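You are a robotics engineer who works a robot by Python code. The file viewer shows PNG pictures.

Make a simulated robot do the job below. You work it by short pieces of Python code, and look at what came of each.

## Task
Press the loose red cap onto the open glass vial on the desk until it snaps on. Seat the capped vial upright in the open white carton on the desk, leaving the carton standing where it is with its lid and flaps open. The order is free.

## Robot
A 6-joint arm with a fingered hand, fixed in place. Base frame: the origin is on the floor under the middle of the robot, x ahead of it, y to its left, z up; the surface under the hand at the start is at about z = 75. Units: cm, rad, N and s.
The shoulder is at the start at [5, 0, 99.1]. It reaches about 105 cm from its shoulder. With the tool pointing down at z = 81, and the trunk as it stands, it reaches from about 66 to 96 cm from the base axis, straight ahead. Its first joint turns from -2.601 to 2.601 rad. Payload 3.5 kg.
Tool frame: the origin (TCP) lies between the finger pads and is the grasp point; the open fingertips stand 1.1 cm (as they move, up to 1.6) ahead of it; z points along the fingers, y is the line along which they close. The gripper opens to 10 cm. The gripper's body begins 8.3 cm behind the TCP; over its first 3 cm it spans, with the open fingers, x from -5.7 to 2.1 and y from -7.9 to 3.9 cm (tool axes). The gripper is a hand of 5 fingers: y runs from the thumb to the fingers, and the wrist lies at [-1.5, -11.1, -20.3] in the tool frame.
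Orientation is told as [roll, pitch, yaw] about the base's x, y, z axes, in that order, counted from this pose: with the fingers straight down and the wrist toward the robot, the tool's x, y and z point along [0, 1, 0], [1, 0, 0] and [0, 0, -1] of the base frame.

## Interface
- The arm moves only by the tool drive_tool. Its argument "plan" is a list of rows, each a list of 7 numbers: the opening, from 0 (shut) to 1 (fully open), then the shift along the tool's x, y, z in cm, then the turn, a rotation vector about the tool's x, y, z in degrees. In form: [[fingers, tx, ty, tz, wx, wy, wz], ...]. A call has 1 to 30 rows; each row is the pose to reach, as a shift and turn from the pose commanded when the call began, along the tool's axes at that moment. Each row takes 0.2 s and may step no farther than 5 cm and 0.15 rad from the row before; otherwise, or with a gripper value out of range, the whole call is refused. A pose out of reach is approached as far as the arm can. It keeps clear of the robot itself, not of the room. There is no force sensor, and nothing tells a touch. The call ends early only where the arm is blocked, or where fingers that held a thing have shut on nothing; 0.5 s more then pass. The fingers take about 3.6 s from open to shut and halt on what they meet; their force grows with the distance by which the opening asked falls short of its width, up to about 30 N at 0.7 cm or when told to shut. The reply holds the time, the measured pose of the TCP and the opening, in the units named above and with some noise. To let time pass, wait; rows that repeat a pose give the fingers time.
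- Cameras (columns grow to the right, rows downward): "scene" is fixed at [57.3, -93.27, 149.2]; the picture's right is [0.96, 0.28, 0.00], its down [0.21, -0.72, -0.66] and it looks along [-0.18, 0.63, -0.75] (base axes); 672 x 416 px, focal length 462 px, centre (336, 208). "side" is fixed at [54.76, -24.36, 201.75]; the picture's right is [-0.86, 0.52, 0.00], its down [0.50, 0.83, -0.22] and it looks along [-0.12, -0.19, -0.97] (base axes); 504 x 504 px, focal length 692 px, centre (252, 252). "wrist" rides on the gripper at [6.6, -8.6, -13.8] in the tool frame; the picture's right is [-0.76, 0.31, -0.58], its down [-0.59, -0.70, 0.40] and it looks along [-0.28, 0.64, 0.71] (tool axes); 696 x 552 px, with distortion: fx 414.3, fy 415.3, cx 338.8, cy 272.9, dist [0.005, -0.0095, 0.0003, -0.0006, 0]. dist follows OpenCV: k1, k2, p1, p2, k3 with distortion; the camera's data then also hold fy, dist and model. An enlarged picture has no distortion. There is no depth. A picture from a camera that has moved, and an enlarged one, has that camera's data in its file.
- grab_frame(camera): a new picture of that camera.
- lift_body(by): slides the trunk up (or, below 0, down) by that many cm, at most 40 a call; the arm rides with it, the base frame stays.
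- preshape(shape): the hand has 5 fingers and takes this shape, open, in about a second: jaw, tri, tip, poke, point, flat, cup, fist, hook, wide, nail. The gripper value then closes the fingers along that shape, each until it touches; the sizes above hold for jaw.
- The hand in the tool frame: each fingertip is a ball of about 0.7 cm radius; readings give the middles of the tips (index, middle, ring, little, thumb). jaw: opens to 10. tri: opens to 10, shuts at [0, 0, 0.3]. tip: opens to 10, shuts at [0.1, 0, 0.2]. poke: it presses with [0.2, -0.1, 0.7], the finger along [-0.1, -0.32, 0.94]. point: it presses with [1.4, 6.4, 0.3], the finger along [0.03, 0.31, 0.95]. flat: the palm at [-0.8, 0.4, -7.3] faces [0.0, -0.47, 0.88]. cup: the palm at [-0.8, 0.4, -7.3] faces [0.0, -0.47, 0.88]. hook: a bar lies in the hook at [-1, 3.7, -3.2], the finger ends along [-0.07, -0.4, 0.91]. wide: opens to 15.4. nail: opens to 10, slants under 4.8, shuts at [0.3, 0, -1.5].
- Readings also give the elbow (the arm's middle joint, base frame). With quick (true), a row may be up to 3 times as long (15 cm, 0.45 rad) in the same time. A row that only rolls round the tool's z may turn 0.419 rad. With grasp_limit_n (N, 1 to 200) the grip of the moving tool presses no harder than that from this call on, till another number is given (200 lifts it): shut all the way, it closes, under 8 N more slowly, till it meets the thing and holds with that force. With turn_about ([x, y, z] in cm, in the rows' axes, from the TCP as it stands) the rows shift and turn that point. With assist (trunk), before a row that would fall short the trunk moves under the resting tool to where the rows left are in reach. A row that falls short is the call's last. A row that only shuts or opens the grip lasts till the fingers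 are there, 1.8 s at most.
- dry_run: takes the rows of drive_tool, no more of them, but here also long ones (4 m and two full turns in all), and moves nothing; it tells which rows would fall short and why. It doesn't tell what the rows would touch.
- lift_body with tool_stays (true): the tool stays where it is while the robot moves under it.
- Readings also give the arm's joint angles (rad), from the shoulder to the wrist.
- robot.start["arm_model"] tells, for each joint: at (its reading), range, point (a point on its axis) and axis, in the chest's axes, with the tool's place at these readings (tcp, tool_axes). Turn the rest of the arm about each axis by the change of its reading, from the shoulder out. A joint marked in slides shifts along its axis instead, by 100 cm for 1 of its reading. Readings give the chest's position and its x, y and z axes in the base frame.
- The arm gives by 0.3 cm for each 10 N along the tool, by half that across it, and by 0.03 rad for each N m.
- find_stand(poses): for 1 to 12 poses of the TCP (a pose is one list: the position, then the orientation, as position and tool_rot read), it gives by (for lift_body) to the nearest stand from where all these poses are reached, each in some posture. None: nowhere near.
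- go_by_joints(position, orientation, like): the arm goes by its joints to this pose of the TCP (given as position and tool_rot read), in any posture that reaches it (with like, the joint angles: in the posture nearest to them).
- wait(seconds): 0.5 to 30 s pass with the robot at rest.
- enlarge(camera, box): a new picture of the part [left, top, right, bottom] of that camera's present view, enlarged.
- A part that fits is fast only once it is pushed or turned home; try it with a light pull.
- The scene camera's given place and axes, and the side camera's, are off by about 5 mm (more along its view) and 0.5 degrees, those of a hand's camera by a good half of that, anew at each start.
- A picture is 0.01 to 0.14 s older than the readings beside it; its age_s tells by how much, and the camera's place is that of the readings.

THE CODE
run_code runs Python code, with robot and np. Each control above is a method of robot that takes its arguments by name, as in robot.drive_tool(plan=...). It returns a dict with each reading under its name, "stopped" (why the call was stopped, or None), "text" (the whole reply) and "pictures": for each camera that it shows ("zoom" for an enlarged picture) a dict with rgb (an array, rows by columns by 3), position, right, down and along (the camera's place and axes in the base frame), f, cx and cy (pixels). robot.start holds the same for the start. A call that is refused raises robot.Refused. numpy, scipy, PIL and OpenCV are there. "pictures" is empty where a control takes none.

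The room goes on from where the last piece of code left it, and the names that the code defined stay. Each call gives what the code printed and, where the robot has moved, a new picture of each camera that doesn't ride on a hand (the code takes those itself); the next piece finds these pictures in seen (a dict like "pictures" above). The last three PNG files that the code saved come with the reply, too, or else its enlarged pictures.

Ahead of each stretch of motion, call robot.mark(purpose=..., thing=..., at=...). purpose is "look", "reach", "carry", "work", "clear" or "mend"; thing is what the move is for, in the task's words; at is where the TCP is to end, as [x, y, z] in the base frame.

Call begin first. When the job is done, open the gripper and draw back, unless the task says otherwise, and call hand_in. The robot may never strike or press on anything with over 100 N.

Request:
begin()

```text
The code runs in /workdir/runs/start0.
time: 0.0
position: [52.74, -32.52, 99.46]
tool_rot: [-0.001, 0.0, -0.001]
opening: 9.98
shape: jaw
fingertips: [[0.59, 5.47, 0.05], [-1.15, 5.66, 0.4], [-2.9, 5.79, -0.01], [-4.3, 5.3, -2.13], [0.0, -5.79, 0.31]]
joint angles: [0.749, 1.965, 0.0, 0.061, 0.424, -1.471, -0.682]
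elbow: [35.0, -27.57, 115.78]
trunk travel left (down, up): [-48.6, 22.4]
chest position: [0.03, 0.02, 98.98]
chest axes: [[1.0, 0.0, -0.0003], [0.0, 1.0, 0.0002], [0.0003, -0.0002, 1.0]]
at 0 s; pictures: scene, side
```

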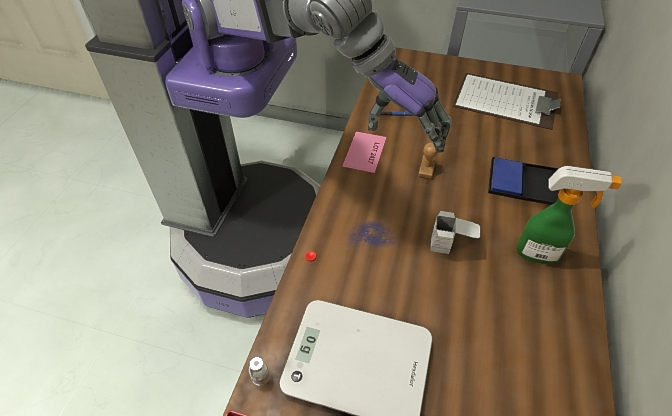

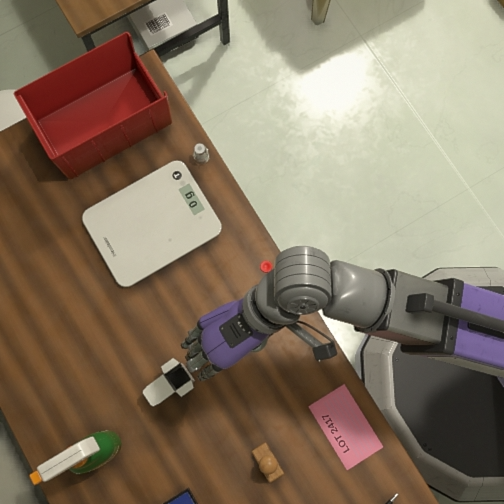

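```python
from PIL import Image
import cv2
print(robot.start.keys())
print(robot.start['arm_model'])
Z={}
def zoom(cam,box,name):
    r=robot.enlarge(camera=cam,box=box)
    p=r['pictures']['zoom']; Z[name]=p
    Image.fromarray(p['rgb']).save(name+'.png')
    print(name,p['rgb'].shape,{k:v for k,v in p.items() if k!='rgb'})
    return p
zoom('scene',[228,340,292,400],'vial_s')
zoom('scene',[285,231,335,281],'cap_s')
zoom('scene',[415,195,495,265],'box_s')
```

```text
dict_keys(['stopped', 'text', 'time', 'position', 'tool_rot', 'opening', 'shape', 'fingertips', 'joint angles', 'elbow', 'trunk travel left (down, up)', 'chest position', 'chest axes', 'pictures', 'arm_model'])
{'at': [0.74822, 1.96542, 0.0, 0.06091, 0.42412, -1.47044, -0.68295], 'range': [[-2.56563, 2.56563], [0.66323, 2.40855], [0.0, 0.0], [0.0, 0.33161], [-2.86234, 2.86234], [-2.00713, 2.00713], [-3.00197, 3.00197]], 'point': [[4.97, 0.01, -12.97], [4.97, 0.02, 0.03], [29.32, -22.59, 13.89], [34.79, -27.67, 17.0], [34.79, -27.67, 17.0], [41.55, -33.95, 20.85], [45.47, -33.95, 15.66]], 'axis': [[0.0003, -0.0002, -1.0], [-0.6803, -0.7329, -0.0001], [0.0, 0.0, 0.0], [0.6764, -0.6279, 0.3848], [0.6764, -0.6279, 0.3848], [-0.504, -0.7757, -0.3799], [0.6021, -0.0002, -0.7984]], 'slides': [False, False, False, True, False, False, False], 'tcp': [52.68, -32.45, 0.56], 'tool_axes': [[0.0001, 1.0, -0.0001], [1.0, -0.0001, 0.0003], [0.0003, -0.0001, -1.0]]}
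vial_s (416, 672, 3) {'position': array([ 57.3 , -93.27, 149.2 ]), 'right': array([0.9609, 0.2769, 0.    ]), 'down': array([ 0.2089, -0.7248, -0.6565]), 'along': array([-0.1818,  0.6308, -0.7543]), 'f': 3205.6, 'cx': 862.9, 'cy': -915.2, 'age_s': 0.121}
cap_s (416, 672, 3) {'position': array([ 57.3 , -93.27, 149.2 ]), 'right': array([0.9609, 0.2769, 0.    ]), 'down': array([ 0.2089, -0.7248, -0.6565]), 'along': array([-0.1818,  0.6308, -0.7543]), 'f': 3846.7, 'cx': 552.3, 'cy': -191.4, 'age_s': 0.121}
box_s (416, 672, 3) {'position': array([ 57.3 , -93.27, 149.2 ]), 'right': array([0.9609, 0.2769, 0.    ]), 'down': array([ 0.2089, -0.7248, -0.6565]), 'along': array([-0.1818,  0.6308, -0.7543]), 'f': 2747.7, 'cx': -371.2, 'cy': 77.3, 'age_s': 0.121}
at 0 s; pictures: vial_s.png, cap_s.png, box_s.png
```

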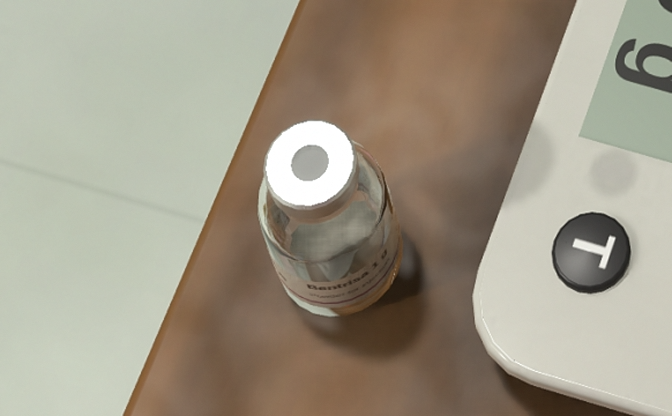

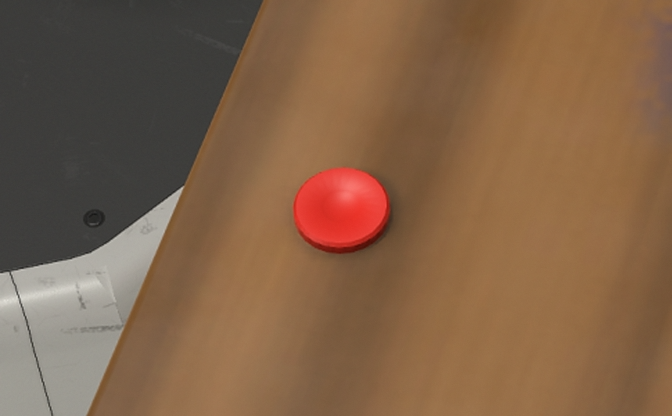

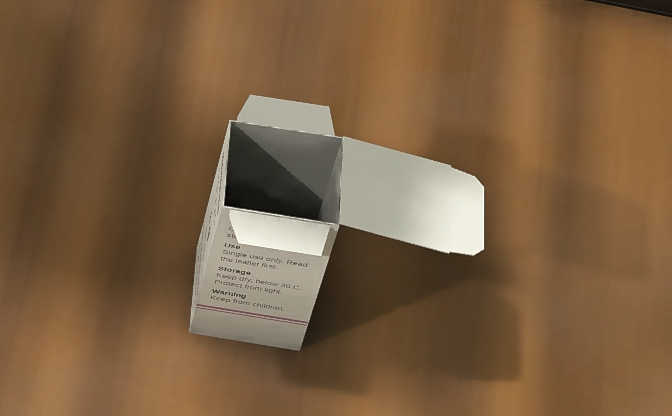

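```python
zoom('side',[176,128,226,178],'vial_d')
zoom('side',[241,242,291,292],'cap_d')
zoom('side',[133,343,213,423],'box_d')
```

```text
vial_d (504, 504, 3) {'position': array([ 54.76, -24.36, 201.75]), 'right': array([-0.8565,  0.5161,  0.    ]), 'down': array([ 0.5032,  0.835 , -0.2228]), 'along': array([-0.115 , -0.1909, -0.9749]), 'f': 6979.0, 'cx': 766.1, 'cy': 1249.9, 'age_s': 0.119}
cap_d (504, 504, 3) {'position': array([ 54.76, -24.36, 201.75]), 'right': array([-0.8565,  0.5161,  0.    ]), 'down': array([ 0.5032,  0.835 , -0.2228]), 'along': array([-0.115 , -0.1909, -0.9749]), 'f': 6979.0, 'cx': 110.9, 'cy': 100.8, 'age_s': 0.119}
box_d (504, 504, 3) {'position': array([ 54.76, -24.36, 201.75]), 'right': array([-0.8565,  0.5161,  0.    ]), 'down': array([ 0.5032,  0.835 , -0.2228]), 'along': array([-0.115 , -0.1909, -0.9749]), 'f': 4361.9, 'cx': 749.7, 'cy': -573.3, 'age_s': 0.119}
at 0 s; pictures: vial_d.png, cap_d.png, box_d.png
```

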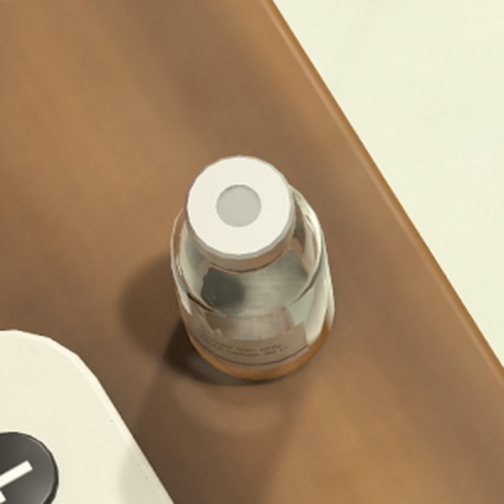

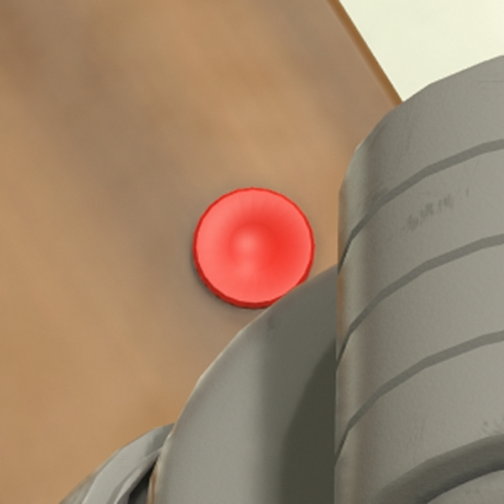

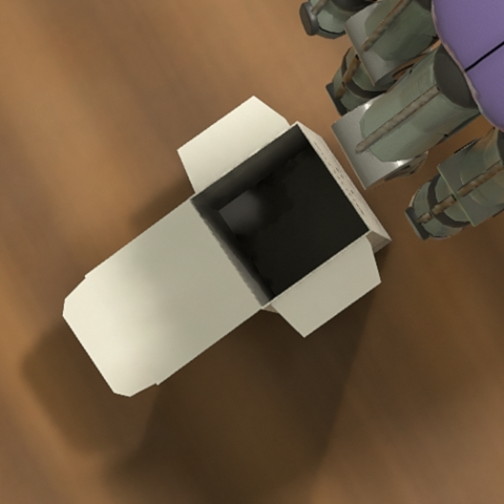

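```python
def ray(p,u,v):
    if 'dist' in p and p.get('dist') is not None:
        K=np.array([[p['f'],0,p['cx']],[0,p.get('fy',p['f']),p['cy']],[0,0,1.]])
        x,y=cv2.undistortPoints(np.array([[[u,v]]],float),K,np.array(p['dist'],float))[0,0]
    else:
        x,y=(u-p['cx'])/p['f'],(v-p['cy'])/p['f']
    d=np.array(p['along'])+x*np.array(p['right'])+y*np.array(p['down'])
    return np.array(p['position'],float),d/np.linalg.norm(d)
def tri(*rs):
    A=np.zeros((3,3));b=np.zeros(3)
    for o,d in rs:
        M=np.eye(3)-np.outer(d,d);A+=M;b+=M@o
    x=np.linalg.solve(A,b)
    return x.round(2),[round(float(np.linalg.norm(np.cross(x-o,d))),2) for o,d in rs]
def onz(p,u,v,z):
    o,d=ray(p,u,v); return o+d*(z-o[2])/d[2]
def proj(p,X):
    d=np.array(X,float)-p['position']; z=d@p['along']
    return np.array([p['cx']+p['f']*(d@p['right'])/z,p['cy']+p.get('fy',p['f'])*(d@p['down'])/z]).T
np.set_printoptions(precision=3,suppress=True)
print('vial top',tri(ray(Z['vial_s'],310,163),ray(Z['vial_d'],238,205)))
print('cap top',tri(ray(Z['cap_s'],342,205),ray(Z['cap_d'],254,246)))
for a,b in [((231,121),(369,232)),((343,138),(266,305)),((339,223),(191,198)),((224,207),(297,123))]:
    print('box',tri(ray(Z['box_s'],*a),ray(Z['box_d'],*b)))
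print('lid',tri(ray(Z['box_s'],475,174),ray(Z['box_d'],130,396)),tri(ray(Z['box_s'],474,254),ray(Z['box_d'],66,297)))
print('flap',tri(ray(Z['box_s'],250,95),ray(Z['box_d'],381,282)),tri(ray(Z['box_s'],329,106),ray(Z['box_d'],305,337)))
print('flap',tri(ray(Z['box_s'],239,242),ray(Z['box_d'],253,96)),tri(ray(Z['box_s'],322,255),ray(Z['box_d'],177,150)))
for z in (74.5,75,75.5): print(onz(Z['box_s'],189,333,z),onz(Z['box_s'],300,350,z),onz(Z['box_d'],391,240,z))
r=robot.grab_frame(camera='wrist'); w0=r['pictures']['wrist']; Image.fromarray(w0['rgb']).save('w0.png')
print({k:v for k,v in w0.items() if k!='rgb'})
zoom('scene',[340,20,480,170],'hand_s')
zoom('side',[170,260,350,410],'hand_d')
```

```text
vial top (array([ 38.43, -69.73,  81.65]), [0.33, 0.33])
cap top (array([ 38.78, -45.29,  76.33]), [0.35, 0.35])
box (array([ 60.52, -33.96,  82.52]), [0.42, 0.42])
box (array([ 63.93, -33.7 ,  82.54]), [0.33, 0.33])
box (array([ 64.22, -37.2 ,  82.58]), [0.37, 0.37])
box (array([ 60.77, -37.48,  82.5 ]), [0.39, 0.39])
lid (array([ 68.21, -33.54,  81.98]), [0.4, 0.4]) (array([ 68.44, -36.7 ,  81.92]), [0.39, 0.39])
flap (array([ 60.93, -32.65,  82.46]), [0.39, 0.39]) (array([ 63.4 , -32.44,  82.49]), [0.38, 0.38])
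flap (array([ 61.41, -38.72,  82.5 ]), [0.41, 0.41]) (array([ 63.9 , -38.52,  82.5 ]), [0.39, 0.39])
[ 60.373 -36.488  74.5  ] [ 64.015 -36.159  74.5  ] [ 60.927 -34.081  74.5  ]
[ 60.353 -36.868  75.   ] [ 63.97  -36.541  75.   ] [ 60.903 -34.043  75.   ]
[ 60.332 -37.248  75.5  ] [ 63.925 -36.923  75.5  ] [ 60.878 -34.005  75.5  ]
{'position': array([ 44.16, -25.78, 113.31]), 'right': array([ 0.308, -0.757,  0.577]), 'down': array([-0.703, -0.589, -0.398]), 'along': array([ 0.641, -0.283, -0.714]), 'f': 414.3, 'cx': 338.8, 'cy': 272.9, 'fy': 415.3, 'dist': array([ 0.005, -0.009,  0.   , -0.001,  0.   ]), 'model': 'radial', 'age_s': 0.119}
hand_s (416, 672, 3) {'position': array([ 57.3 , -93.27, 149.2 ]), 'right': array([0.961, 0.277, 0.   ]), 'down': array([ 0.209, -0.725, -0.656]), 'along': array([-0.182,  0.631, -0.754]), 'f': 1282.2, 'cx': 130.8, 'cy': 521.4, 'age_s': 0.121}
hand_d (504, 504, 3) {'position': array([ 54.76, -24.36, 201.75]), 'right': array([-0.857,  0.516,  0.   ]), 'down': array([ 0.503,  0.835, -0.223]), 'along': array([-0.115, -0.191, -0.975]), 'f': 1938.6, 'cx': 229.6, 'cy': 19.6, 'age_s': 0.119}
at 0 s; pictures: w0.png, hand_s.png, hand_d.png
```

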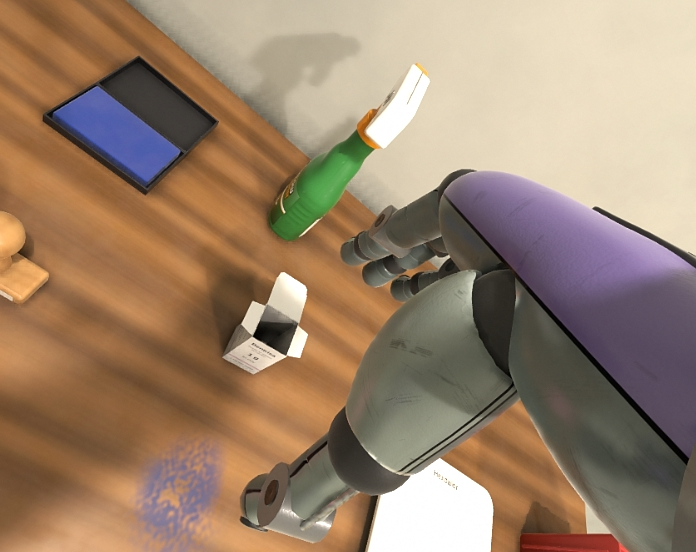

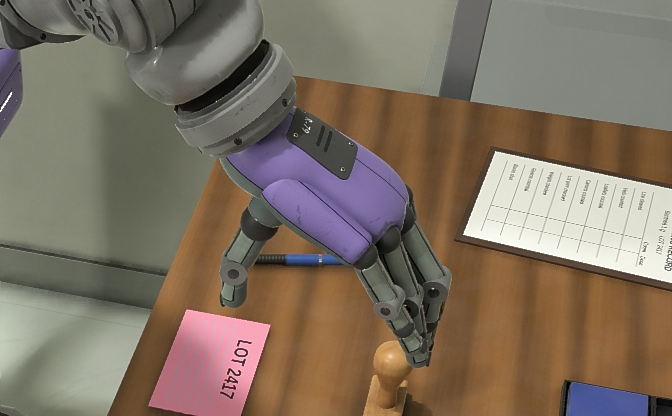

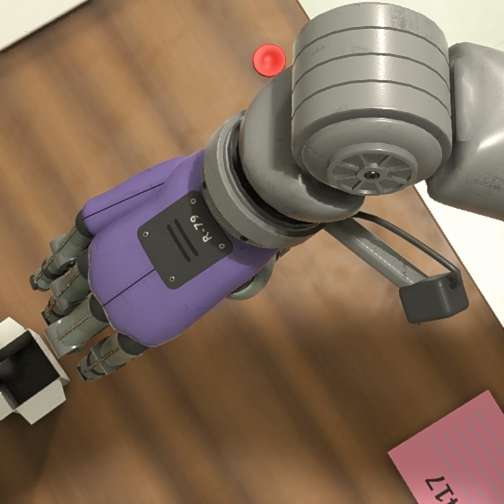

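```python
zoom('wrist',[205,260,325,385],'box_w0')
zoom('scene',[360,95,460,160],'tips_s')
zoom('wrist',[230,450,360,550],'thumb_w0')
```

```text
box_w0 (549, 696, 3) {'position': array([ 44.16, -25.78, 113.31]), 'right': array([ 0.308, -0.757,  0.577]), 'down': array([-0.703, -0.589, -0.398]), 'along': array([ 0.641, -0.283, -0.714]), 'f': 1824.8, 'cx': 672.7, 'cy': 56.6, 'age_s': 0.119}
tips_s (416, 672, 3) {'position': array([ 57.3 , -93.27, 149.2 ]), 'right': array([0.961, 0.277, 0.   ]), 'down': array([ 0.209, -0.725, -0.656]), 'along': array([-0.182,  0.631, -0.754]), 'f': 2959.0, 'cx': -137.6, 'cy': 723.2, 'age_s': 0.121}
thumb_w0 (549, 696, 3) {'position': array([ 44.16, -25.78, 113.31]), 'right': array([ 0.308, -0.757,  0.577]), 'down': array([-0.703, -0.589, -0.398]), 'along': array([ 0.641, -0.283, -0.714]), 'f': 2219.5, 'cx': 581.8, 'cy': -937.9, 'age_s': 0.119}
at 0 s; pictures: box_w0.png, tips_s.png, thumb_w0.png
```

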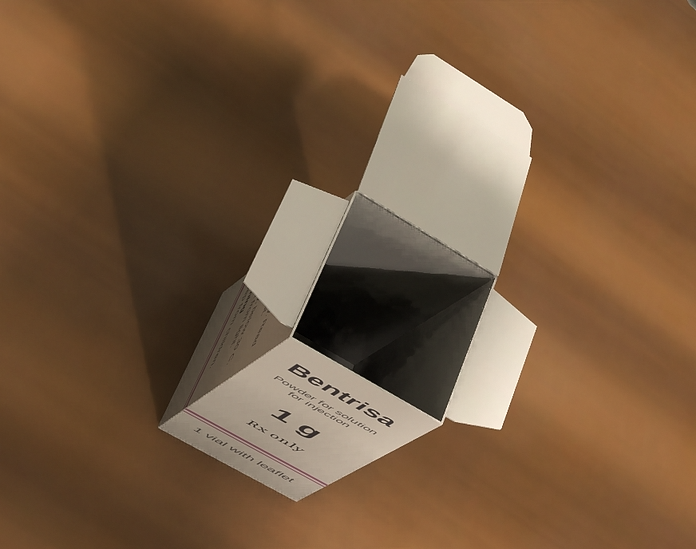

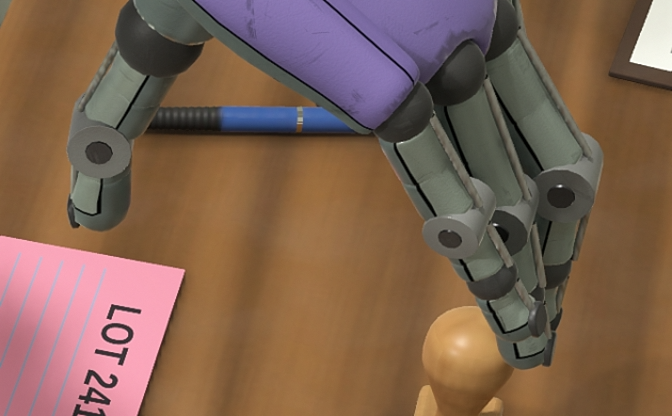

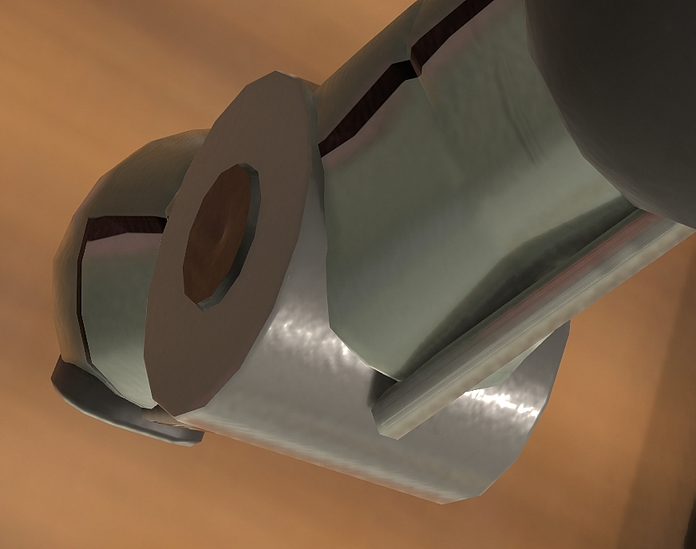

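```python
W=Z['box_w0']
for a,b,c in [((231,121),(369,232),(292,337)),((343,138),(266,305),(357,191)),((339,223),(191,198),(496,277)),((224,207),(297,123),(443,423))]:
    rs=[ray(Z['box_s'],*a),ray(Z['box_d'],*b),ray(W,*c)]
    print('box',tri(*rs),tri(rs[0],rs[2]),tri(rs[1],rs[2]))
for z in (74.5,75,75.5): print(onz(W,159,427,z),onz(W,297,502,z))
for z in (81.5,82,82.5): print(onz(W,292,337,z),onz(W,443,423,z),onz(W,357,191,z),onz(W,496,277,z))
print(tri(ray(Z['box_s'],189,333),ray(W,297,502)),tri(ray(Z['box_d'],391,240),ray(W,159,427)))
for yaw in (0,-0.3,-0.7):
    print(robot.find_stand(poses=[[38.8,-45.3,75,0,0,yaw],[38.8,-45.3,85,0,0,yaw],[38.4,-69.7,81,0,0,yaw],[62.3,-35.6,82,0,0,yaw],[62.3,-35.6,92,0,0,yaw]])['text'])
zoom('scene',[298,246,324,266],'cap_s2')
```

```text
box (array([ 60.55, -33.63,  82.06]), [0.43, 0.55, 0.32]) (array([ 60.32, -33.38,  82.01]), [0.22, 0.22]) (array([ 61.11, -33.85,  80.8 ]), [0.26, 0.26])
box (array([ 63.99, -33.36,  82.11]), [0.36, 0.49, 0.35]) (array([ 63.83, -33.09,  82.02]), [0.22, 0.22]) (array([ 64.45, -33.5 ,  81.3 ]), [0.32, 0.32])
box (array([ 64.29, -36.86,  82.07]), [0.39, 0.52, 0.34]) (array([ 64.09, -36.58,  82.  ]), [0.21, 0.21]) (array([ 64.82, -37.11,  81.07]), [0.28, 0.28])
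box (array([ 60.81, -37.17,  82.02]), [0.42, 0.52, 0.32]) (array([ 60.61, -36.9 ,  81.96]), [0.23, 0.23]) (array([ 61.35, -37.45,  80.84]), [0.23, 0.23])
[ 60.859 -33.46   74.5  ] [ 61.115 -37.087  74.5  ]
[ 60.644 -33.361  75.   ] [ 60.896 -36.941  75.   ]
[ 60.429 -33.262  75.5  ] [ 60.678 -36.795  75.5  ]
[ 60.821 -33.436  81.5  ] [ 61.097 -37.012  81.5  ] [ 64.394 -33.149  81.5  ] [ 64.64 -36.7   81.5 ]
[ 60.559 -33.315  82.   ] [ 60.83  -36.836  82.   ] [ 64.076 -33.033  82.   ] [ 64.318 -36.528  82.   ]
[ 60.297 -33.195  82.5  ] [ 60.564 -36.659  82.5  ] [ 63.758 -32.917  82.5  ] [ 63.997 -36.357  82.5  ]
(array([ 60.55, -36.93,  75.25]), [0.23, 0.23]) (array([ 61.04, -33.85,  73.89]), [0.29, 0.29])
by: 0.0
by: 0.0
by: 20.0
cap_s2 (416, 672, 3) {'position': array([ 57.3 , -93.27, 149.2 ]), 'right': array([0.961, 0.277, 0.   ]), 'down': array([ 0.209, -0.725, -0.656]), 'along': array([-0.182,  0.631, -0.754]), 'f': 7397.6, 'cx': 736.0, 'cy': -560.0, 'age_s': 0.121}
at 0 s; pictures: scene, side, cap_s2.png
```

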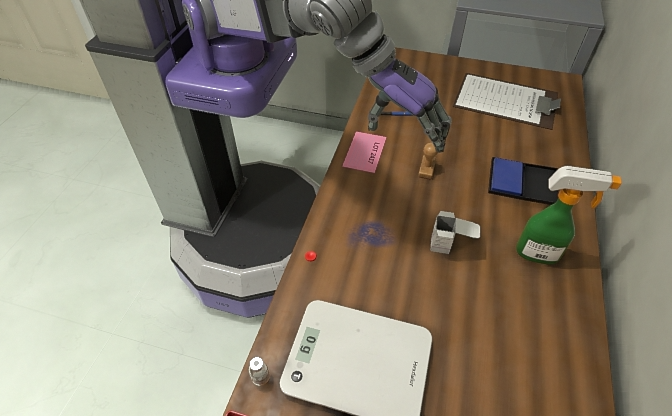

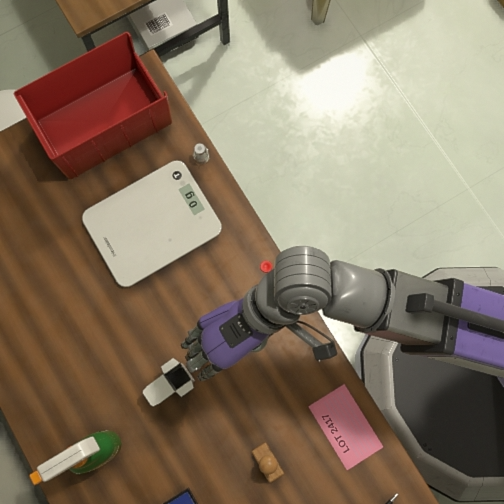

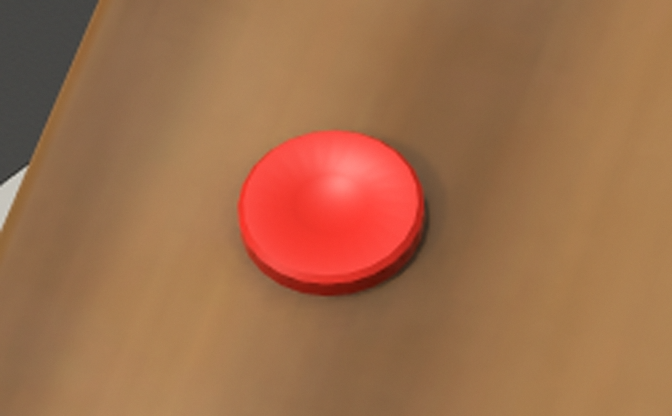

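```python
from scipy.spatial.transform import Rotation as Rot, Slerp
R0=np.array([[0,1,0],[1,0,0],[0,0,-1.]]).T
def RR(rpy): return Rot.from_euler('xyz',rpy).as_matrix()@R0
r=robot.grab_frame(camera='side'); print(r['text'])
cmd={'p':np.array([52.72,-32.47,99.5]),'R':RR([0,0,0]),'g':1.0}
LOG=[]
def show(r):
    LOG.append({k:v for k,v in r.items() if k!='pictures'})
    print({k:r.get(k) for k in ('stopped','time','position','tool_rot','opening','fingertips','chest position')})
def rows_for(poses):
    rows=[]
    for p,R,g in poses:
        t=cmd['R'].T@(np.array(p)-cmd['p'])
        w=Rot.from_matrix(cmd['R'].T@R).as_rotvec(degrees=True)
        rows.append([float(g),*map(float,t),*map(float,w)])
    return rows
def run(poses,**kw):
    r=robot.drive_tool(plan=rows_for(poses),**kw)
    cmd['p'],cmd['R'],cmd['g']=np.array(poses[-1][0],float),poses[-1][1],poses[-1][2]
    show(r)
    if r['stopped']: print(r['text'])
    return r
def path(p,R=None,g=None,n=8,ctrl=(),ease=True):
    R=cmd['R'] if R is None else R; g=cmd['g'] if g is None else g
    P=[cmd['p']]+[np.array(c,float) for c in ctrl]+[np.array(p,float)]
    sl=Slerp([0,1],Rot.from_matrix([cmd['R'],R])); out=[]
    for i in range(1,n+1):
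        s=i/n
        if ease: s=0.5-0.5*np.cos(np.pi*s)
        Q=list(P)
        while len(Q)>1: Q=[a*(1-s)+b*s for a,b in zip(Q,Q[1:])]
        out.append((Q[0],sl(min(s,1)).as_matrix(),cmd['g']+(g-cmd['g'])*i/n))
    return out
for z in (85,87): print('bin',onz(seen['side'],168,97,z),onz(seen['side'],52,160,z))
robot.mark(purpose='reach',thing='red cap',at=[38.6,-45.0,75.0])
r=robot.preshape(shape='nail'); show(r)
r=run(path([38.6,-45.0,81.0],g=0.33,n=14,ctrl=[[40,-44,92]]))
def grab(name,cam='wrist'):
    r=robot.grab_frame(camera=cam); p=r['pictures'][cam]; Z[name]=p; Image.fromarray(p['rgb']).save(name+'.png'); return p
grab('w1')
zoom('scene',[270,195,350,270],'h1_s')
```

```text
taken
bin [ 39.143 -79.948  85.   ] [ 62.855 -80.052  85.   ]
bin [ 39.41  -78.996  87.   ] [ 62.716 -79.098  87.   ]
{'stopped': None, 'time': 0.9, 'position': [52.74, -32.52, 99.46], 'tool_rot': [-0.001, 0.0, -0.001], 'opening': 9.96, 'fingertips': [[0.1, 5.47, 0.0], [-0.89, -1.08, -2.97], [-2.33, -1.55, -3.55], [-3.48, -1.44, -4.32], [0.0, -5.79, 0.31]], 'chest position': [0.03, 0.01, 98.98]}
{'stopped': None, 'time': 4.2, 'position': [38.71, -44.99, 81.01], 'tool_rot': [-0.001, 0.0, -0.001], 'opening': 3.1, 'fingertips': [[0.37, 1.99, -1.58], [-0.95, -1.17, -3.29], [-2.37, -1.7, -4.21], [-3.29, -1.57, -4.97], [0.21, -2.17, -1.52]], 'chest position': [0.0, -0.02, 98.98]}
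h1_s (416, 672, 3) {'position': array([ 57.3 , -93.27, 149.2 ]), 'right': array([0.961, 0.277, 0.   ]), 'down': array([ 0.209, -0.725, -0.656]), 'along': array([-0.182,  0.631, -0.754]), 'f': 2564.5, 'cx': 480.2, 'cy': 72.1, 'age_s': 0.132}
at 4 s; pictures: scene, side, w1.png, h1_s.png
```

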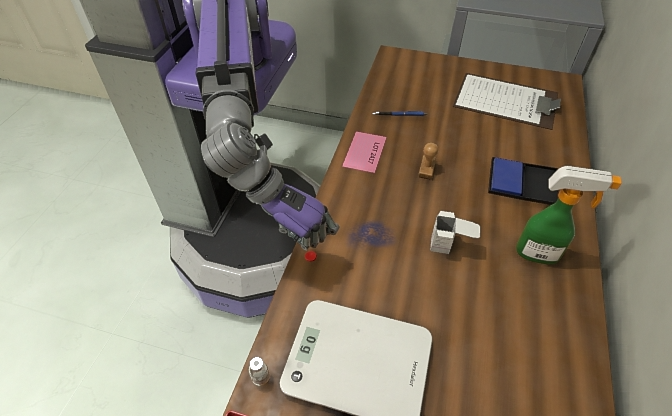

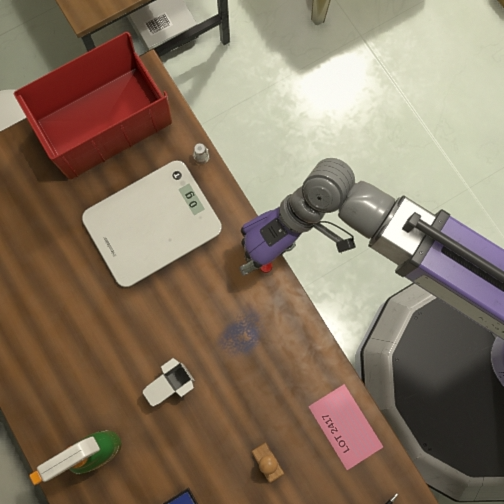

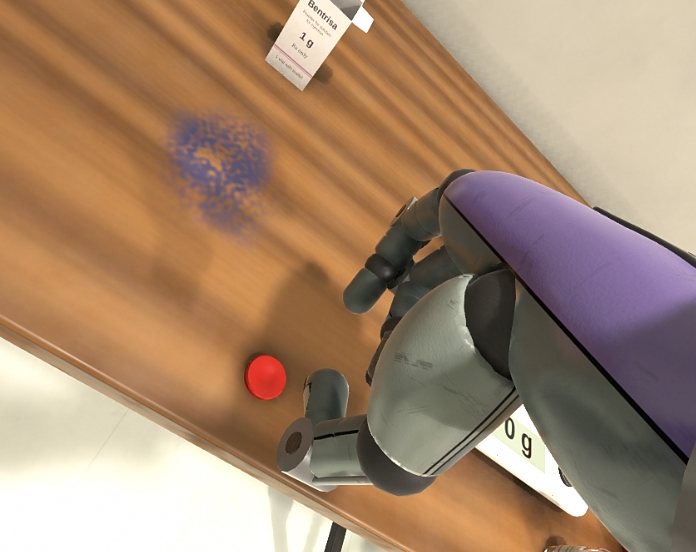

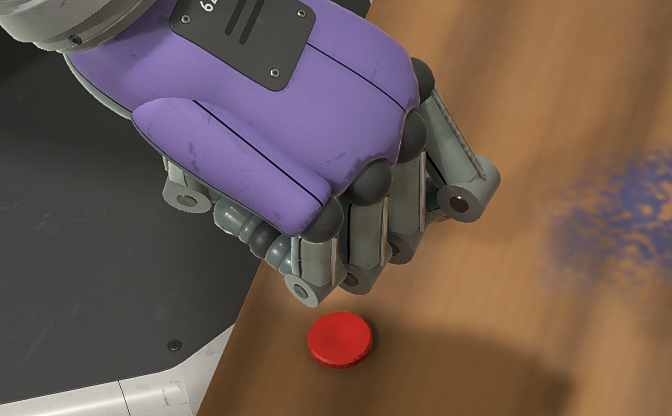

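```python
zoom('wrist',[255,0,385,100],'box_w1')
zoom('wrist',[235,350,295,402],'cap_w1')
zoom('wrist',[260,240,420,450],'tips_w1')
def tipsW(L):
    R=RR(L['tool_rot']); return np.array(L['position'])+np.array(L['fingertips'])@R.T
T=tipsW(LOG[-1]); print(T); print(proj(Z['tips_w1'],T))
for z in (75,75.35,75.7): print(onz(Z['w1'],267,376,z))
```

```text
box_w1 (549, 696, 3) {'position': array([ 30.01, -38.49,  94.8 ]), 'right': array([ 0.307, -0.757,  0.577]), 'down': array([-0.704, -0.588, -0.397]), 'along': array([ 0.64 , -0.284, -0.714]), 'f': 2218.1, 'cx': 447.8, 'cy': 1464.9, 'age_s': 0.13}
cap_w1 (549, 696, 3) {'position': array([ 30.01, -38.49,  94.8 ]), 'right': array([ 0.307, -0.757,  0.577]), 'down': array([-0.704, -0.588, -0.397]), 'along': array([ 0.64 , -0.284, -0.714]), 'f': 4390.7, 'cx': 1129.3, 'cy': -814.5, 'age_s': 0.13}
tips_w1 (549, 696, 3) {'position': array([ 30.01, -38.49,  94.8 ]), 'right': array([ 0.307, -0.757,  0.577]), 'down': array([-0.704, -0.588, -0.397]), 'along': array([ 0.64 , -0.284, -0.714]), 'f': 1086.8, 'cx': 344.7, 'cy': 86.1, 'age_s': 0.13}
[[ 40.7   -44.62   82.59 ]
 [ 37.539 -45.936  84.301]
 [ 37.008 -47.354  85.222]
 [ 37.137 -48.273  85.983]
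 [ 36.54  -44.776  82.53 ]]
[[400.294 144.612]
 [487.535 331.014]
 [606.979 407.764]
 [704.446 424.246]
 [321.851 379.615]]
[ 38.955 -44.975  75.   ]
[ 38.797 -44.86   75.35 ]
[ 38.639 -44.745  75.7  ]
at 4 s; pictures: box_w1.png, cap_w1.png, tips_w1.png
```

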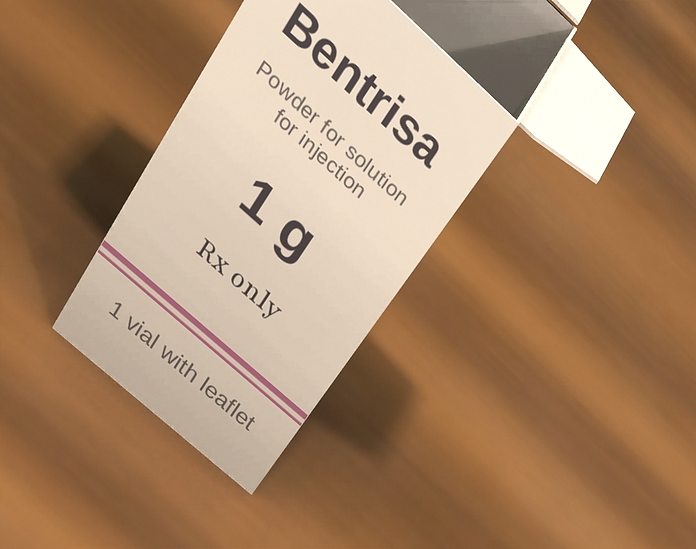

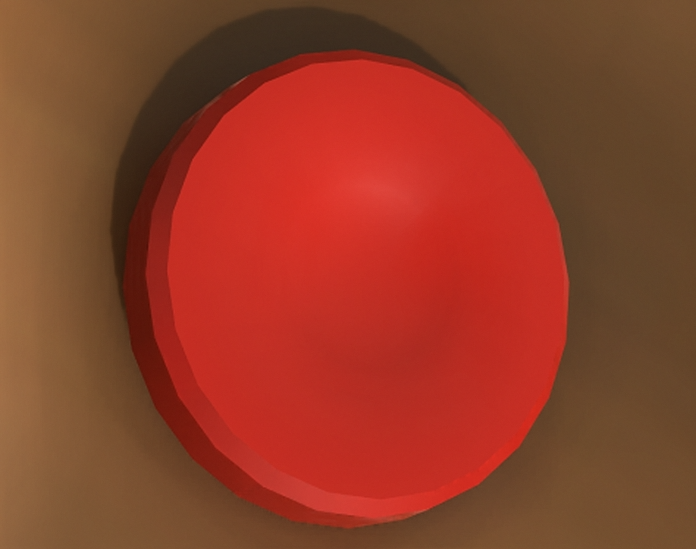

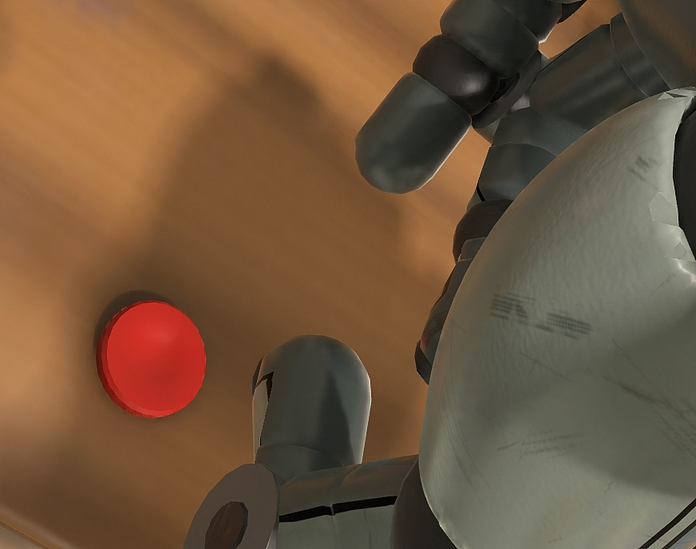

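```python
from scipy.optimize import least_squares
OBS=[]  # (picture name, cam, view id, point name, u, v, sigma_px)
def ob(pic,cam,view,pt,u,v,s=2): OBS.append((pic,cam,view,pt,u,v,s))
for n,(a,b,c) in zip('ABCD',[((231,121),(369,232),(292,337)),((343,138),(266,305),(357,191)),((339,223),(191,198),(496,277)),((224,207),(297,123),(443,423))]):
    ob('box_s','scene',None,n,*a);ob('box_d','side',None,n,*b);ob('box_w0','wrist',0,n,*c)
ob('box_w1','wrist',1,'D',518,123);ob('box_w1','wrist',1,'C',576,28,3)
ob('box_w1','wrist',1,'Ab',52,327);ob('box_w1','wrist',1,'Db',252,495)
ob('box_w0','wrist',0,'Ab',159,427);ob('box_w0','wrist',0,'Db',297,502)
ob('box_s','scene',None,'Db',189,333);ob('box_d','side',None,'Ab',391,240)
ob('box_s','scene',None,'F1',239,242);ob('box_d','side',None,'F1',253,96);ob('box_w0','wrist',0,'F1',501,429);ob('box_w1','wrist',1,'F1',597,182)
ob('box_s','scene',None,'F2',322,255);ob('box_d','side',None,'F2',177,150);ob('box_w0','wrist',0,'F2',537,326);ob('box_w1','wrist',1,'F2',635,112)
ob('cap_s2','scene',None,'cap',332,202,2);ob('cap_d','side',None,'cap',254,246);ob('cap_w1','wrist',1,'cap',368,277,3)
ob('vial_s','scene',None,'vial',310,163);ob('vial_d','side',None,'vial',238,205)
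# fingertips in the tool frame
TIP=[('tips_w1',[0.37,1.99,-1.58],398,151),('tips_w1',[0.21,-2.17,-1.52],313,394)]
Rc0=np.array([w0['right'],w0['down'],w0['along']]).T
Rtc=RR([-0.0005,0,-0.0005]).T@Rc0; ptc=np.array([6.6,-8.6,-13.8])
def corrected(p,e,local=True,ev=None):
    Rc=np.array([p['right'],p['down'],p['along']]).T
    q=dict(p); pos=p['position']+Rc@e[:3]; Rn=Rc@Rot.from_rotvec(e[3:]).as_matrix()
    if ev is not None: pos=pos+ev[:3]; Rn=Rot.from_rotvec(ev[3:]).as_matrix()@Rn
    q['position']=pos;q['right'],q['down'],q['along']=Rn.T; return q
def toolcam(p):
    q=dict(p);q['position']=ptc;q['right'],q['down'],q['along']=Rtc.T;return q
def BA(extra=None):
    names=sorted({o[3] for o in OBS}); views=sorted({o[2] for o in OBS if o[2] is not None})
    X0=np.concatenate([tri(*[ray(Z[o[0]],o[4],o[5]) for o in OBS if o[3]==n])[0] for n in names])
    def unpack(x):
        E={'scene':x[0:6],'side':x[6:12],'wrist':x[12:18]}
        V={v:x[18+6*i:24+6*i] for i,v in enumerate(views)}
        P=dict(zip(names,x[18+6*len(views):].reshape(-1,3))); return E,V,P
    def f(x):
        E,V,P=unpack(x); res=[]
        for pic,cam,view,pt,u,v,s in OBS:
            res+=list((proj(corrected(Z[pic],E[cam],ev=V.get(view)),P[pt])-[u,v])/s)
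        for pic,X,u,v in TIP:
            res+=list((proj(corrected(toolcam(Z[pic]),E['wrist']),X)-[u,v])/(Z[pic]['f']*0.06/16))
        for c in ('scene','side'): res+=list(E[c]/np.array([.4,.4,.7,.007,.007,.007]))
        res+=list(E['wrist']/np.array([.25,.25,.35,.004,.004,.004]))
        for v in V.values(): res+=list(v/np.array([.04,.04,.04,.001,.001,.001]))
        res+=[(P['A'][2]-P[k][2])/.03 for k in 'BCD']+list((P['A']-P['Ab'])[:2]/.04)+list((P['D']-P['Db'])[:2]/.04)+[(P['Ab'][2]-P['Db'][2])/.03,(P['cap'][2]-0.35-P['Db'][2])/.05]
        if extra: res+=extra(E,V,P)
        return np.array(res)
    s=least_squares(f,np.concatenate([np.zeros(18+6*len(views)),X0]),x_scale='jac')
    sd=np.sqrt(np.diag(np.linalg.inv(s.jac.T@s.jac)))
    E,V,P=unpack(s.x); _,_,SP=unpack(sd)
    print('cost',s.cost,len(s.fun)-len(s.x),'max',np.abs(s.fun).max()); print(E); print(V)
    for n in names: print(n,P[n],SP[n])
    return E,V,P
E,V,P=BA()
for i in range(3):
    r=robot.grab_frame(camera='wrist'); print({k:v for k,v in r.items() if k!='pictures'},r['pictures']['wrist']['position'])
```

```text
cost 7.941211146178106 49 max 1.0617663072424932
{'scene': array([ 0.382,  0.249, -0.27 , -0.003,  0.003, -0.001]), 'side': array([ 0.152,  0.071, -0.322, -0.002,  0.001, -0.001]), 'wrist': array([ 0.095,  0.068,  0.148,  0.001,  0.002, -0.002])}
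{0: array([ 0.001, -0.024,  0.002, -0.   , -0.   , -0.   ]), 1: array([-0.005,  0.023, -0.002,  0.   ,  0.   ,  0.   ])}
A [ 60.904 -33.65   81.635] [0.154 0.123 0.198]
Ab [ 60.887 -33.648  74.841] [0.157 0.126 0.207]
B [ 64.401 -33.374  81.642] [0.16  0.127 0.2  ]
C [ 64.689 -36.917  81.639] [0.159 0.127 0.198]
D [ 61.168 -37.219  81.631] [0.154 0.122 0.197]
Db [ 61.152 -37.247  74.846] [0.158 0.126 0.207]
F1 [ 61.839 -38.44   81.55 ] [0.154 0.122 0.197]
F2 [ 64.35  -38.247  81.563] [0.158 0.126 0.199]
cap [ 38.95  -45.052  75.197] [0.128 0.118 0.21 ]
vial [ 38.538 -69.774  80.461] [0.149 0.155 0.231]
{'stopped': None, 'text': 'taken', 'taken': ''} [ 30.01 -38.49  94.8 ]
{'stopped': None, 'text': 'taken', 'taken': ''} [ 30.01 -38.49  94.8 ]
{'stopped': None, 'text': 'taken', 'taken': ''} [ 30.01 -38.49  94.8 ]
at 4 s; pictures: none, as the robot has not moved
```

```python
robot.mark(purpose='reach',thing='red cap',at=[38.93,-45.28,74.2])
r=run(path([38.93,-45.25,75.1],n=6))
grab('w2')
zoom('wrist',[275,260,405,420],'tips_w2')
zoom('scene',[275,215,355,290],'h2_s')
zoom('side',[231,227,301,297],'h2_d')
```

```text
{'stopped': None, 'time': 6.0, 'position': [38.91, -45.33, 75.07], 'tool_rot': [-0.001, 0.0, -0.001], 'opening': 3.34, 'fingertips': [[0.18, 2.35, -1.37], [-0.94, -1.18, -3.22], [-2.42, -1.69, -4.11], [-3.31, -1.6, -4.92], [0.17, -2.51, -1.51]], 'chest position': [0.0, -0.02, 98.98]}
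tips_w2 (549, 696, 3) {'position': array([ 30.27, -38.62,  88.89]), 'right': array([ 0.306, -0.757,  0.578]), 'down': array([-0.703, -0.589, -0.4  ]), 'along': array([ 0.642, -0.284, -0.712]), 'f': 1426.2, 'cx': 343.7, 'cy': 44.3, 'age_s': 0.111}
h2_s (416, 672, 3) {'position': array([ 57.3 , -93.27, 149.2 ]), 'right': array([0.961, 0.277, 0.   ]), 'down': array([ 0.209, -0.725, -0.656]), 'along': array([-0.182,  0.631, -0.754]), 'f': 2564.5, 'cx': 452.5, 'cy': -38.8, 'age_s': 0.113}
h2_d (504, 504, 3) {'position': array([ 54.76, -24.36, 201.75]), 'right': array([-0.857,  0.516,  0.   ]), 'down': array([ 0.503,  0.835, -0.223]), 'along': array([-0.115, -0.191, -0.975]), 'f': 4985.0, 'cx': 151.2, 'cy': 180.0, 'age_s': 0.111}
at 6 s; pictures: scene, side, tips_w2.png, h2_s.png, h2_d.png
```

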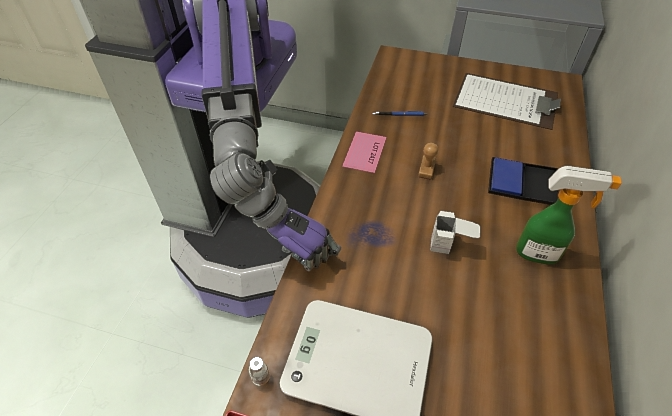

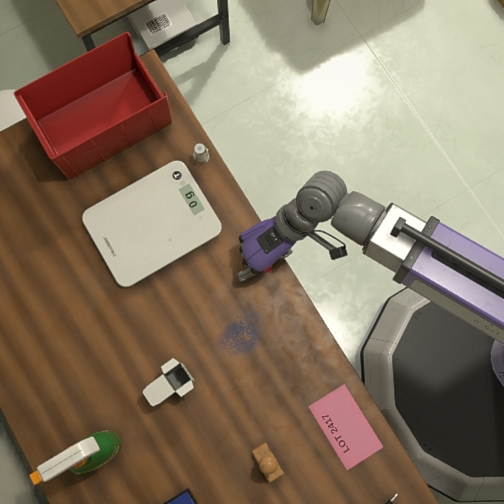

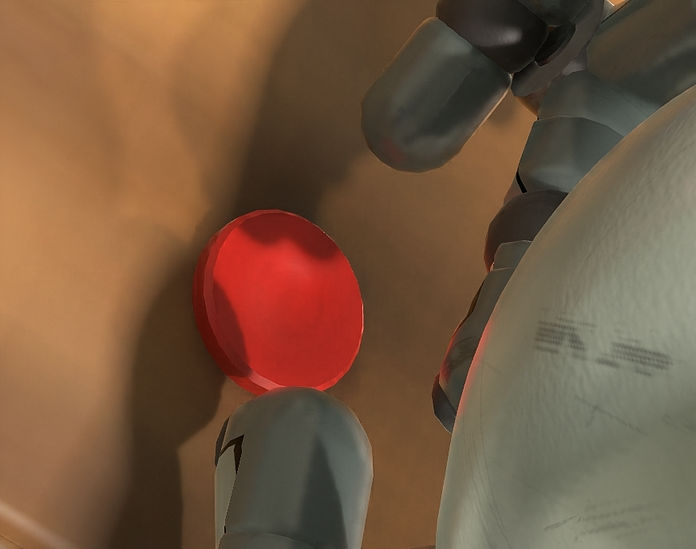

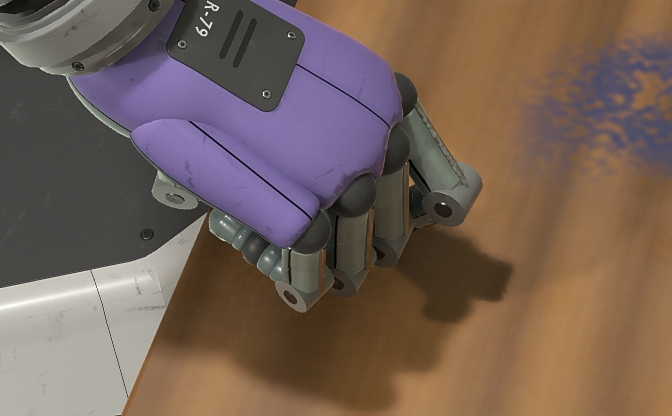

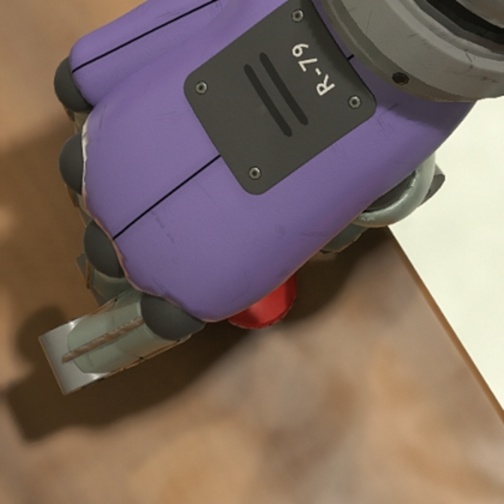

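```python
ob('tips_w2','wrist',2,'cap',287.5,301,2)
TIP+= [('tips_w2',[0.18,2.35,-1.37],415,118),('tips_w2',[0.17,-2.51,-1.51],297,462)]
E,V,P=BA()
def tool_of(pic,X,view=None):
    p=corrected(Z[pic],np.zeros(6),ev=V.get(view)); Rc=np.array([p['right'],p['down'],p['along']]).T
    return ptc+Rtc@Rc.T@(np.array(X)-p['position'])
print(tool_of('tips_w2',P['cap'],2))
for z in (75.1,75.2,75.3,75.4):
    X=onz(corrected(Z['tips_w2'],E['wrist']),287.5,301,z); print(X,tool_of('tips_w2',X))
```

```text
cost 13.3511709049663 55 max 1.8710422940847662
{'scene': array([ 0.316,  0.207, -0.259, -0.002,  0.002, -0.001]), 'side': array([ 0.157,  0.041, -0.337, -0.002,  0.002, -0.   ]), 'wrist': array([ 0.131,  0.107,  0.013,  0.001,  0.001, -0.001])}
{0: array([ 0.005, -0.016,  0.001, -0.   , -0.   , -0.   ]), 1: array([-0.006,  0.063, -0.022,  0.001,  0.   ,  0.001]), 2: array([-0.001, -0.047,  0.021, -0.   , -0.   , -0.   ])}
A [ 60.795 -33.594  81.699] [0.136 0.105 0.163]
Ab [ 60.777 -33.585  74.905] [0.14  0.107 0.17 ]
B [ 64.293 -33.324  81.705] [0.142 0.11  0.165]
C [ 64.577 -36.867  81.702] [0.142 0.11  0.164]
D [ 61.056 -37.166  81.694] [0.136 0.104 0.162]
Db [ 61.039 -37.185  74.907] [0.14  0.108 0.17 ]
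F1 [ 61.728 -38.389  81.61 ] [0.137 0.105 0.162]
F2 [ 64.239 -38.197  81.622] [0.141 0.109 0.164]
cap [ 38.834 -44.978  75.249] [0.108 0.095 0.173]
vial [ 38.414 -69.702  80.485] [0.135 0.134 0.209]
[ 0.324 -0.058 -0.108]
[ 38.907 -44.958  75.1  ] [0.289 0.014 0.016]
[ 38.845 -44.913  75.2  ] [ 0.334 -0.048 -0.084]
[ 38.782 -44.869  75.3  ] [ 0.378 -0.111 -0.184]
[ 38.719 -44.824  75.4  ] [ 0.423 -0.173 -0.284]
at 6 s; pictures: none, as the robot has not moved
```

```python
r=run(path([38.90,-45.23,74.15],n=3))
r=run([(cmd['p'],cmd['R'],0.0)],grasp_limit_n=5)
zoom('wrist',[285,270,405,400],'tips_w3')
zoom('scene',[275,215,355,290],'h3_s')
```

```text
{'stopped': None, 'time': 6.9, 'position': [38.93, -45.23, 74.36], 'tool_rot': [0.0, -0.001, -0.002], 'opening': 3.39, 'fingertips': [[0.18, 2.35, -1.37], [-0.94, -1.18, -3.22], [-2.42, -1.69, -4.11], [-3.31, -1.6, -4.92], [0.17, -2.51, -1.51]], 'chest position': [-0.02, 0.01, 98.99]}
{'stopped': None, 'time': 8.7, 'position': [38.91, -45.23, 74.33], 'tool_rot': [0.0, 0.0, -0.002], 'opening': 1.45, 'fingertips': [[0.26, 1.41, -1.5], [-0.8, -1.51, -3.8], [-2.25, -1.82, -4.6], [-3.19, -1.71, -5.54], [0.29, -1.61, -1.47]], 'chest position': [-0.02, 0.01, 98.98]}
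tips_w3 (549, 696, 3) {'position': array([ 30.15, -38.79,  88.16]), 'right': array([ 0.305, -0.758,  0.576]), 'down': array([-0.704, -0.587, -0.4  ]), 'along': array([ 0.641, -0.283, -0.713]), 'f': 1754.6, 'cx': 321.6, 'cy': 12.2, 'age_s': 0.134}
h3_s (416, 672, 3) {'position': array([ 57.3 , -93.27, 149.2 ]), 'right': array([0.961, 0.277, 0.   ]), 'down': array([ 0.209, -0.725, -0.656]), 'along': array([-0.182,  0.631, -0.754]), 'f': 2564.5, 'cx': 452.5, 'cy': -38.8, 'age_s': 0.136}
at 9 s; pictures: scene, side, tips_w3.png, h3_s.png
```

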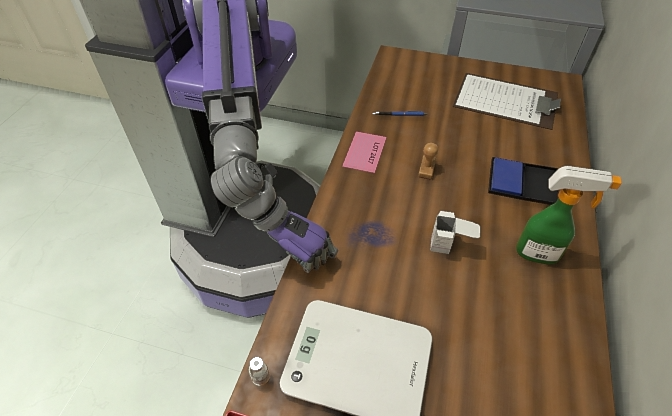

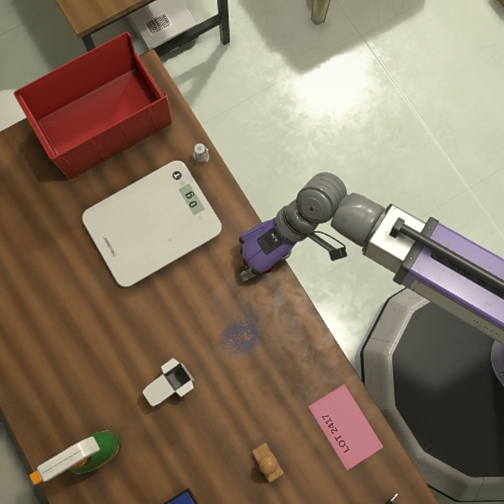

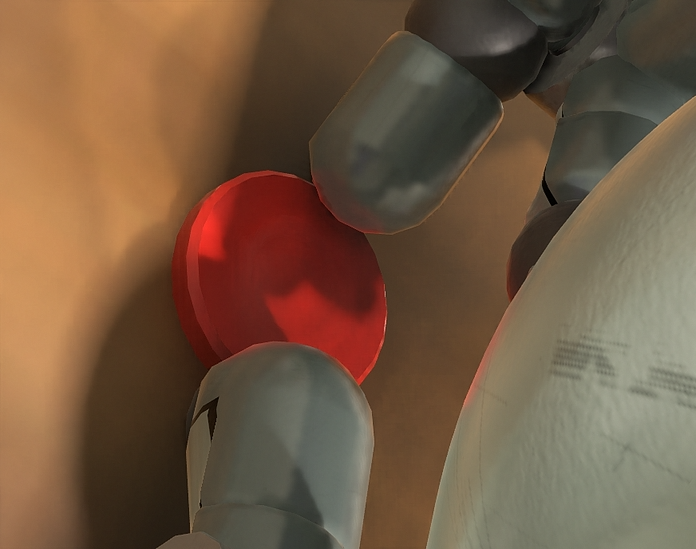

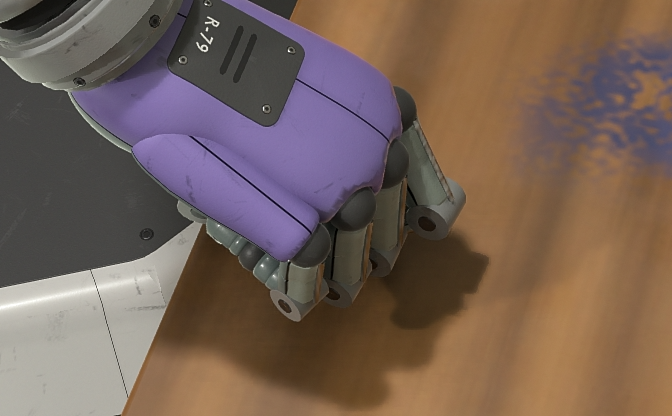

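```python
robot.mark(purpose='carry',thing='red cap',at=[38.4,-70.0,80.0])
p0=cmd['p'].copy()
r=run([(p0+[0,0,h],cmd['R'],0.0) for h in (0.3,1.0,1.8,2.6)])
zoom('wrist',[285,270,405,400],'tips_w4')
grab('w4')
```

```text
{'stopped': None, 'time': 9.9, 'position': [38.92, -45.28, 76.77], 'tool_rot': [-0.001, 0.001, -0.001], 'opening': 1.38, 'fingertips': [[0.26, 1.41, -1.5], [-0.84, -1.46, -4.6], [-2.38, -1.87, -5.19], [-3.17, -1.69, -5.92], [0.3, -1.49, -1.52]], 'chest position': [0.0, -0.01, 98.98]}
tips_w4 (549, 696, 3) {'position': array([ 30.17, -38.59,  90.58]), 'right': array([ 0.307, -0.757,  0.576]), 'down': array([-0.703, -0.589, -0.399]), 'along': array([ 0.641, -0.283, -0.713]), 'f': 1754.6, 'cx': 321.6, 'cy': 12.2, 'age_s': 0.132}
at 10 s; pictures: scene, side, tips_w4.png, w4.png
```

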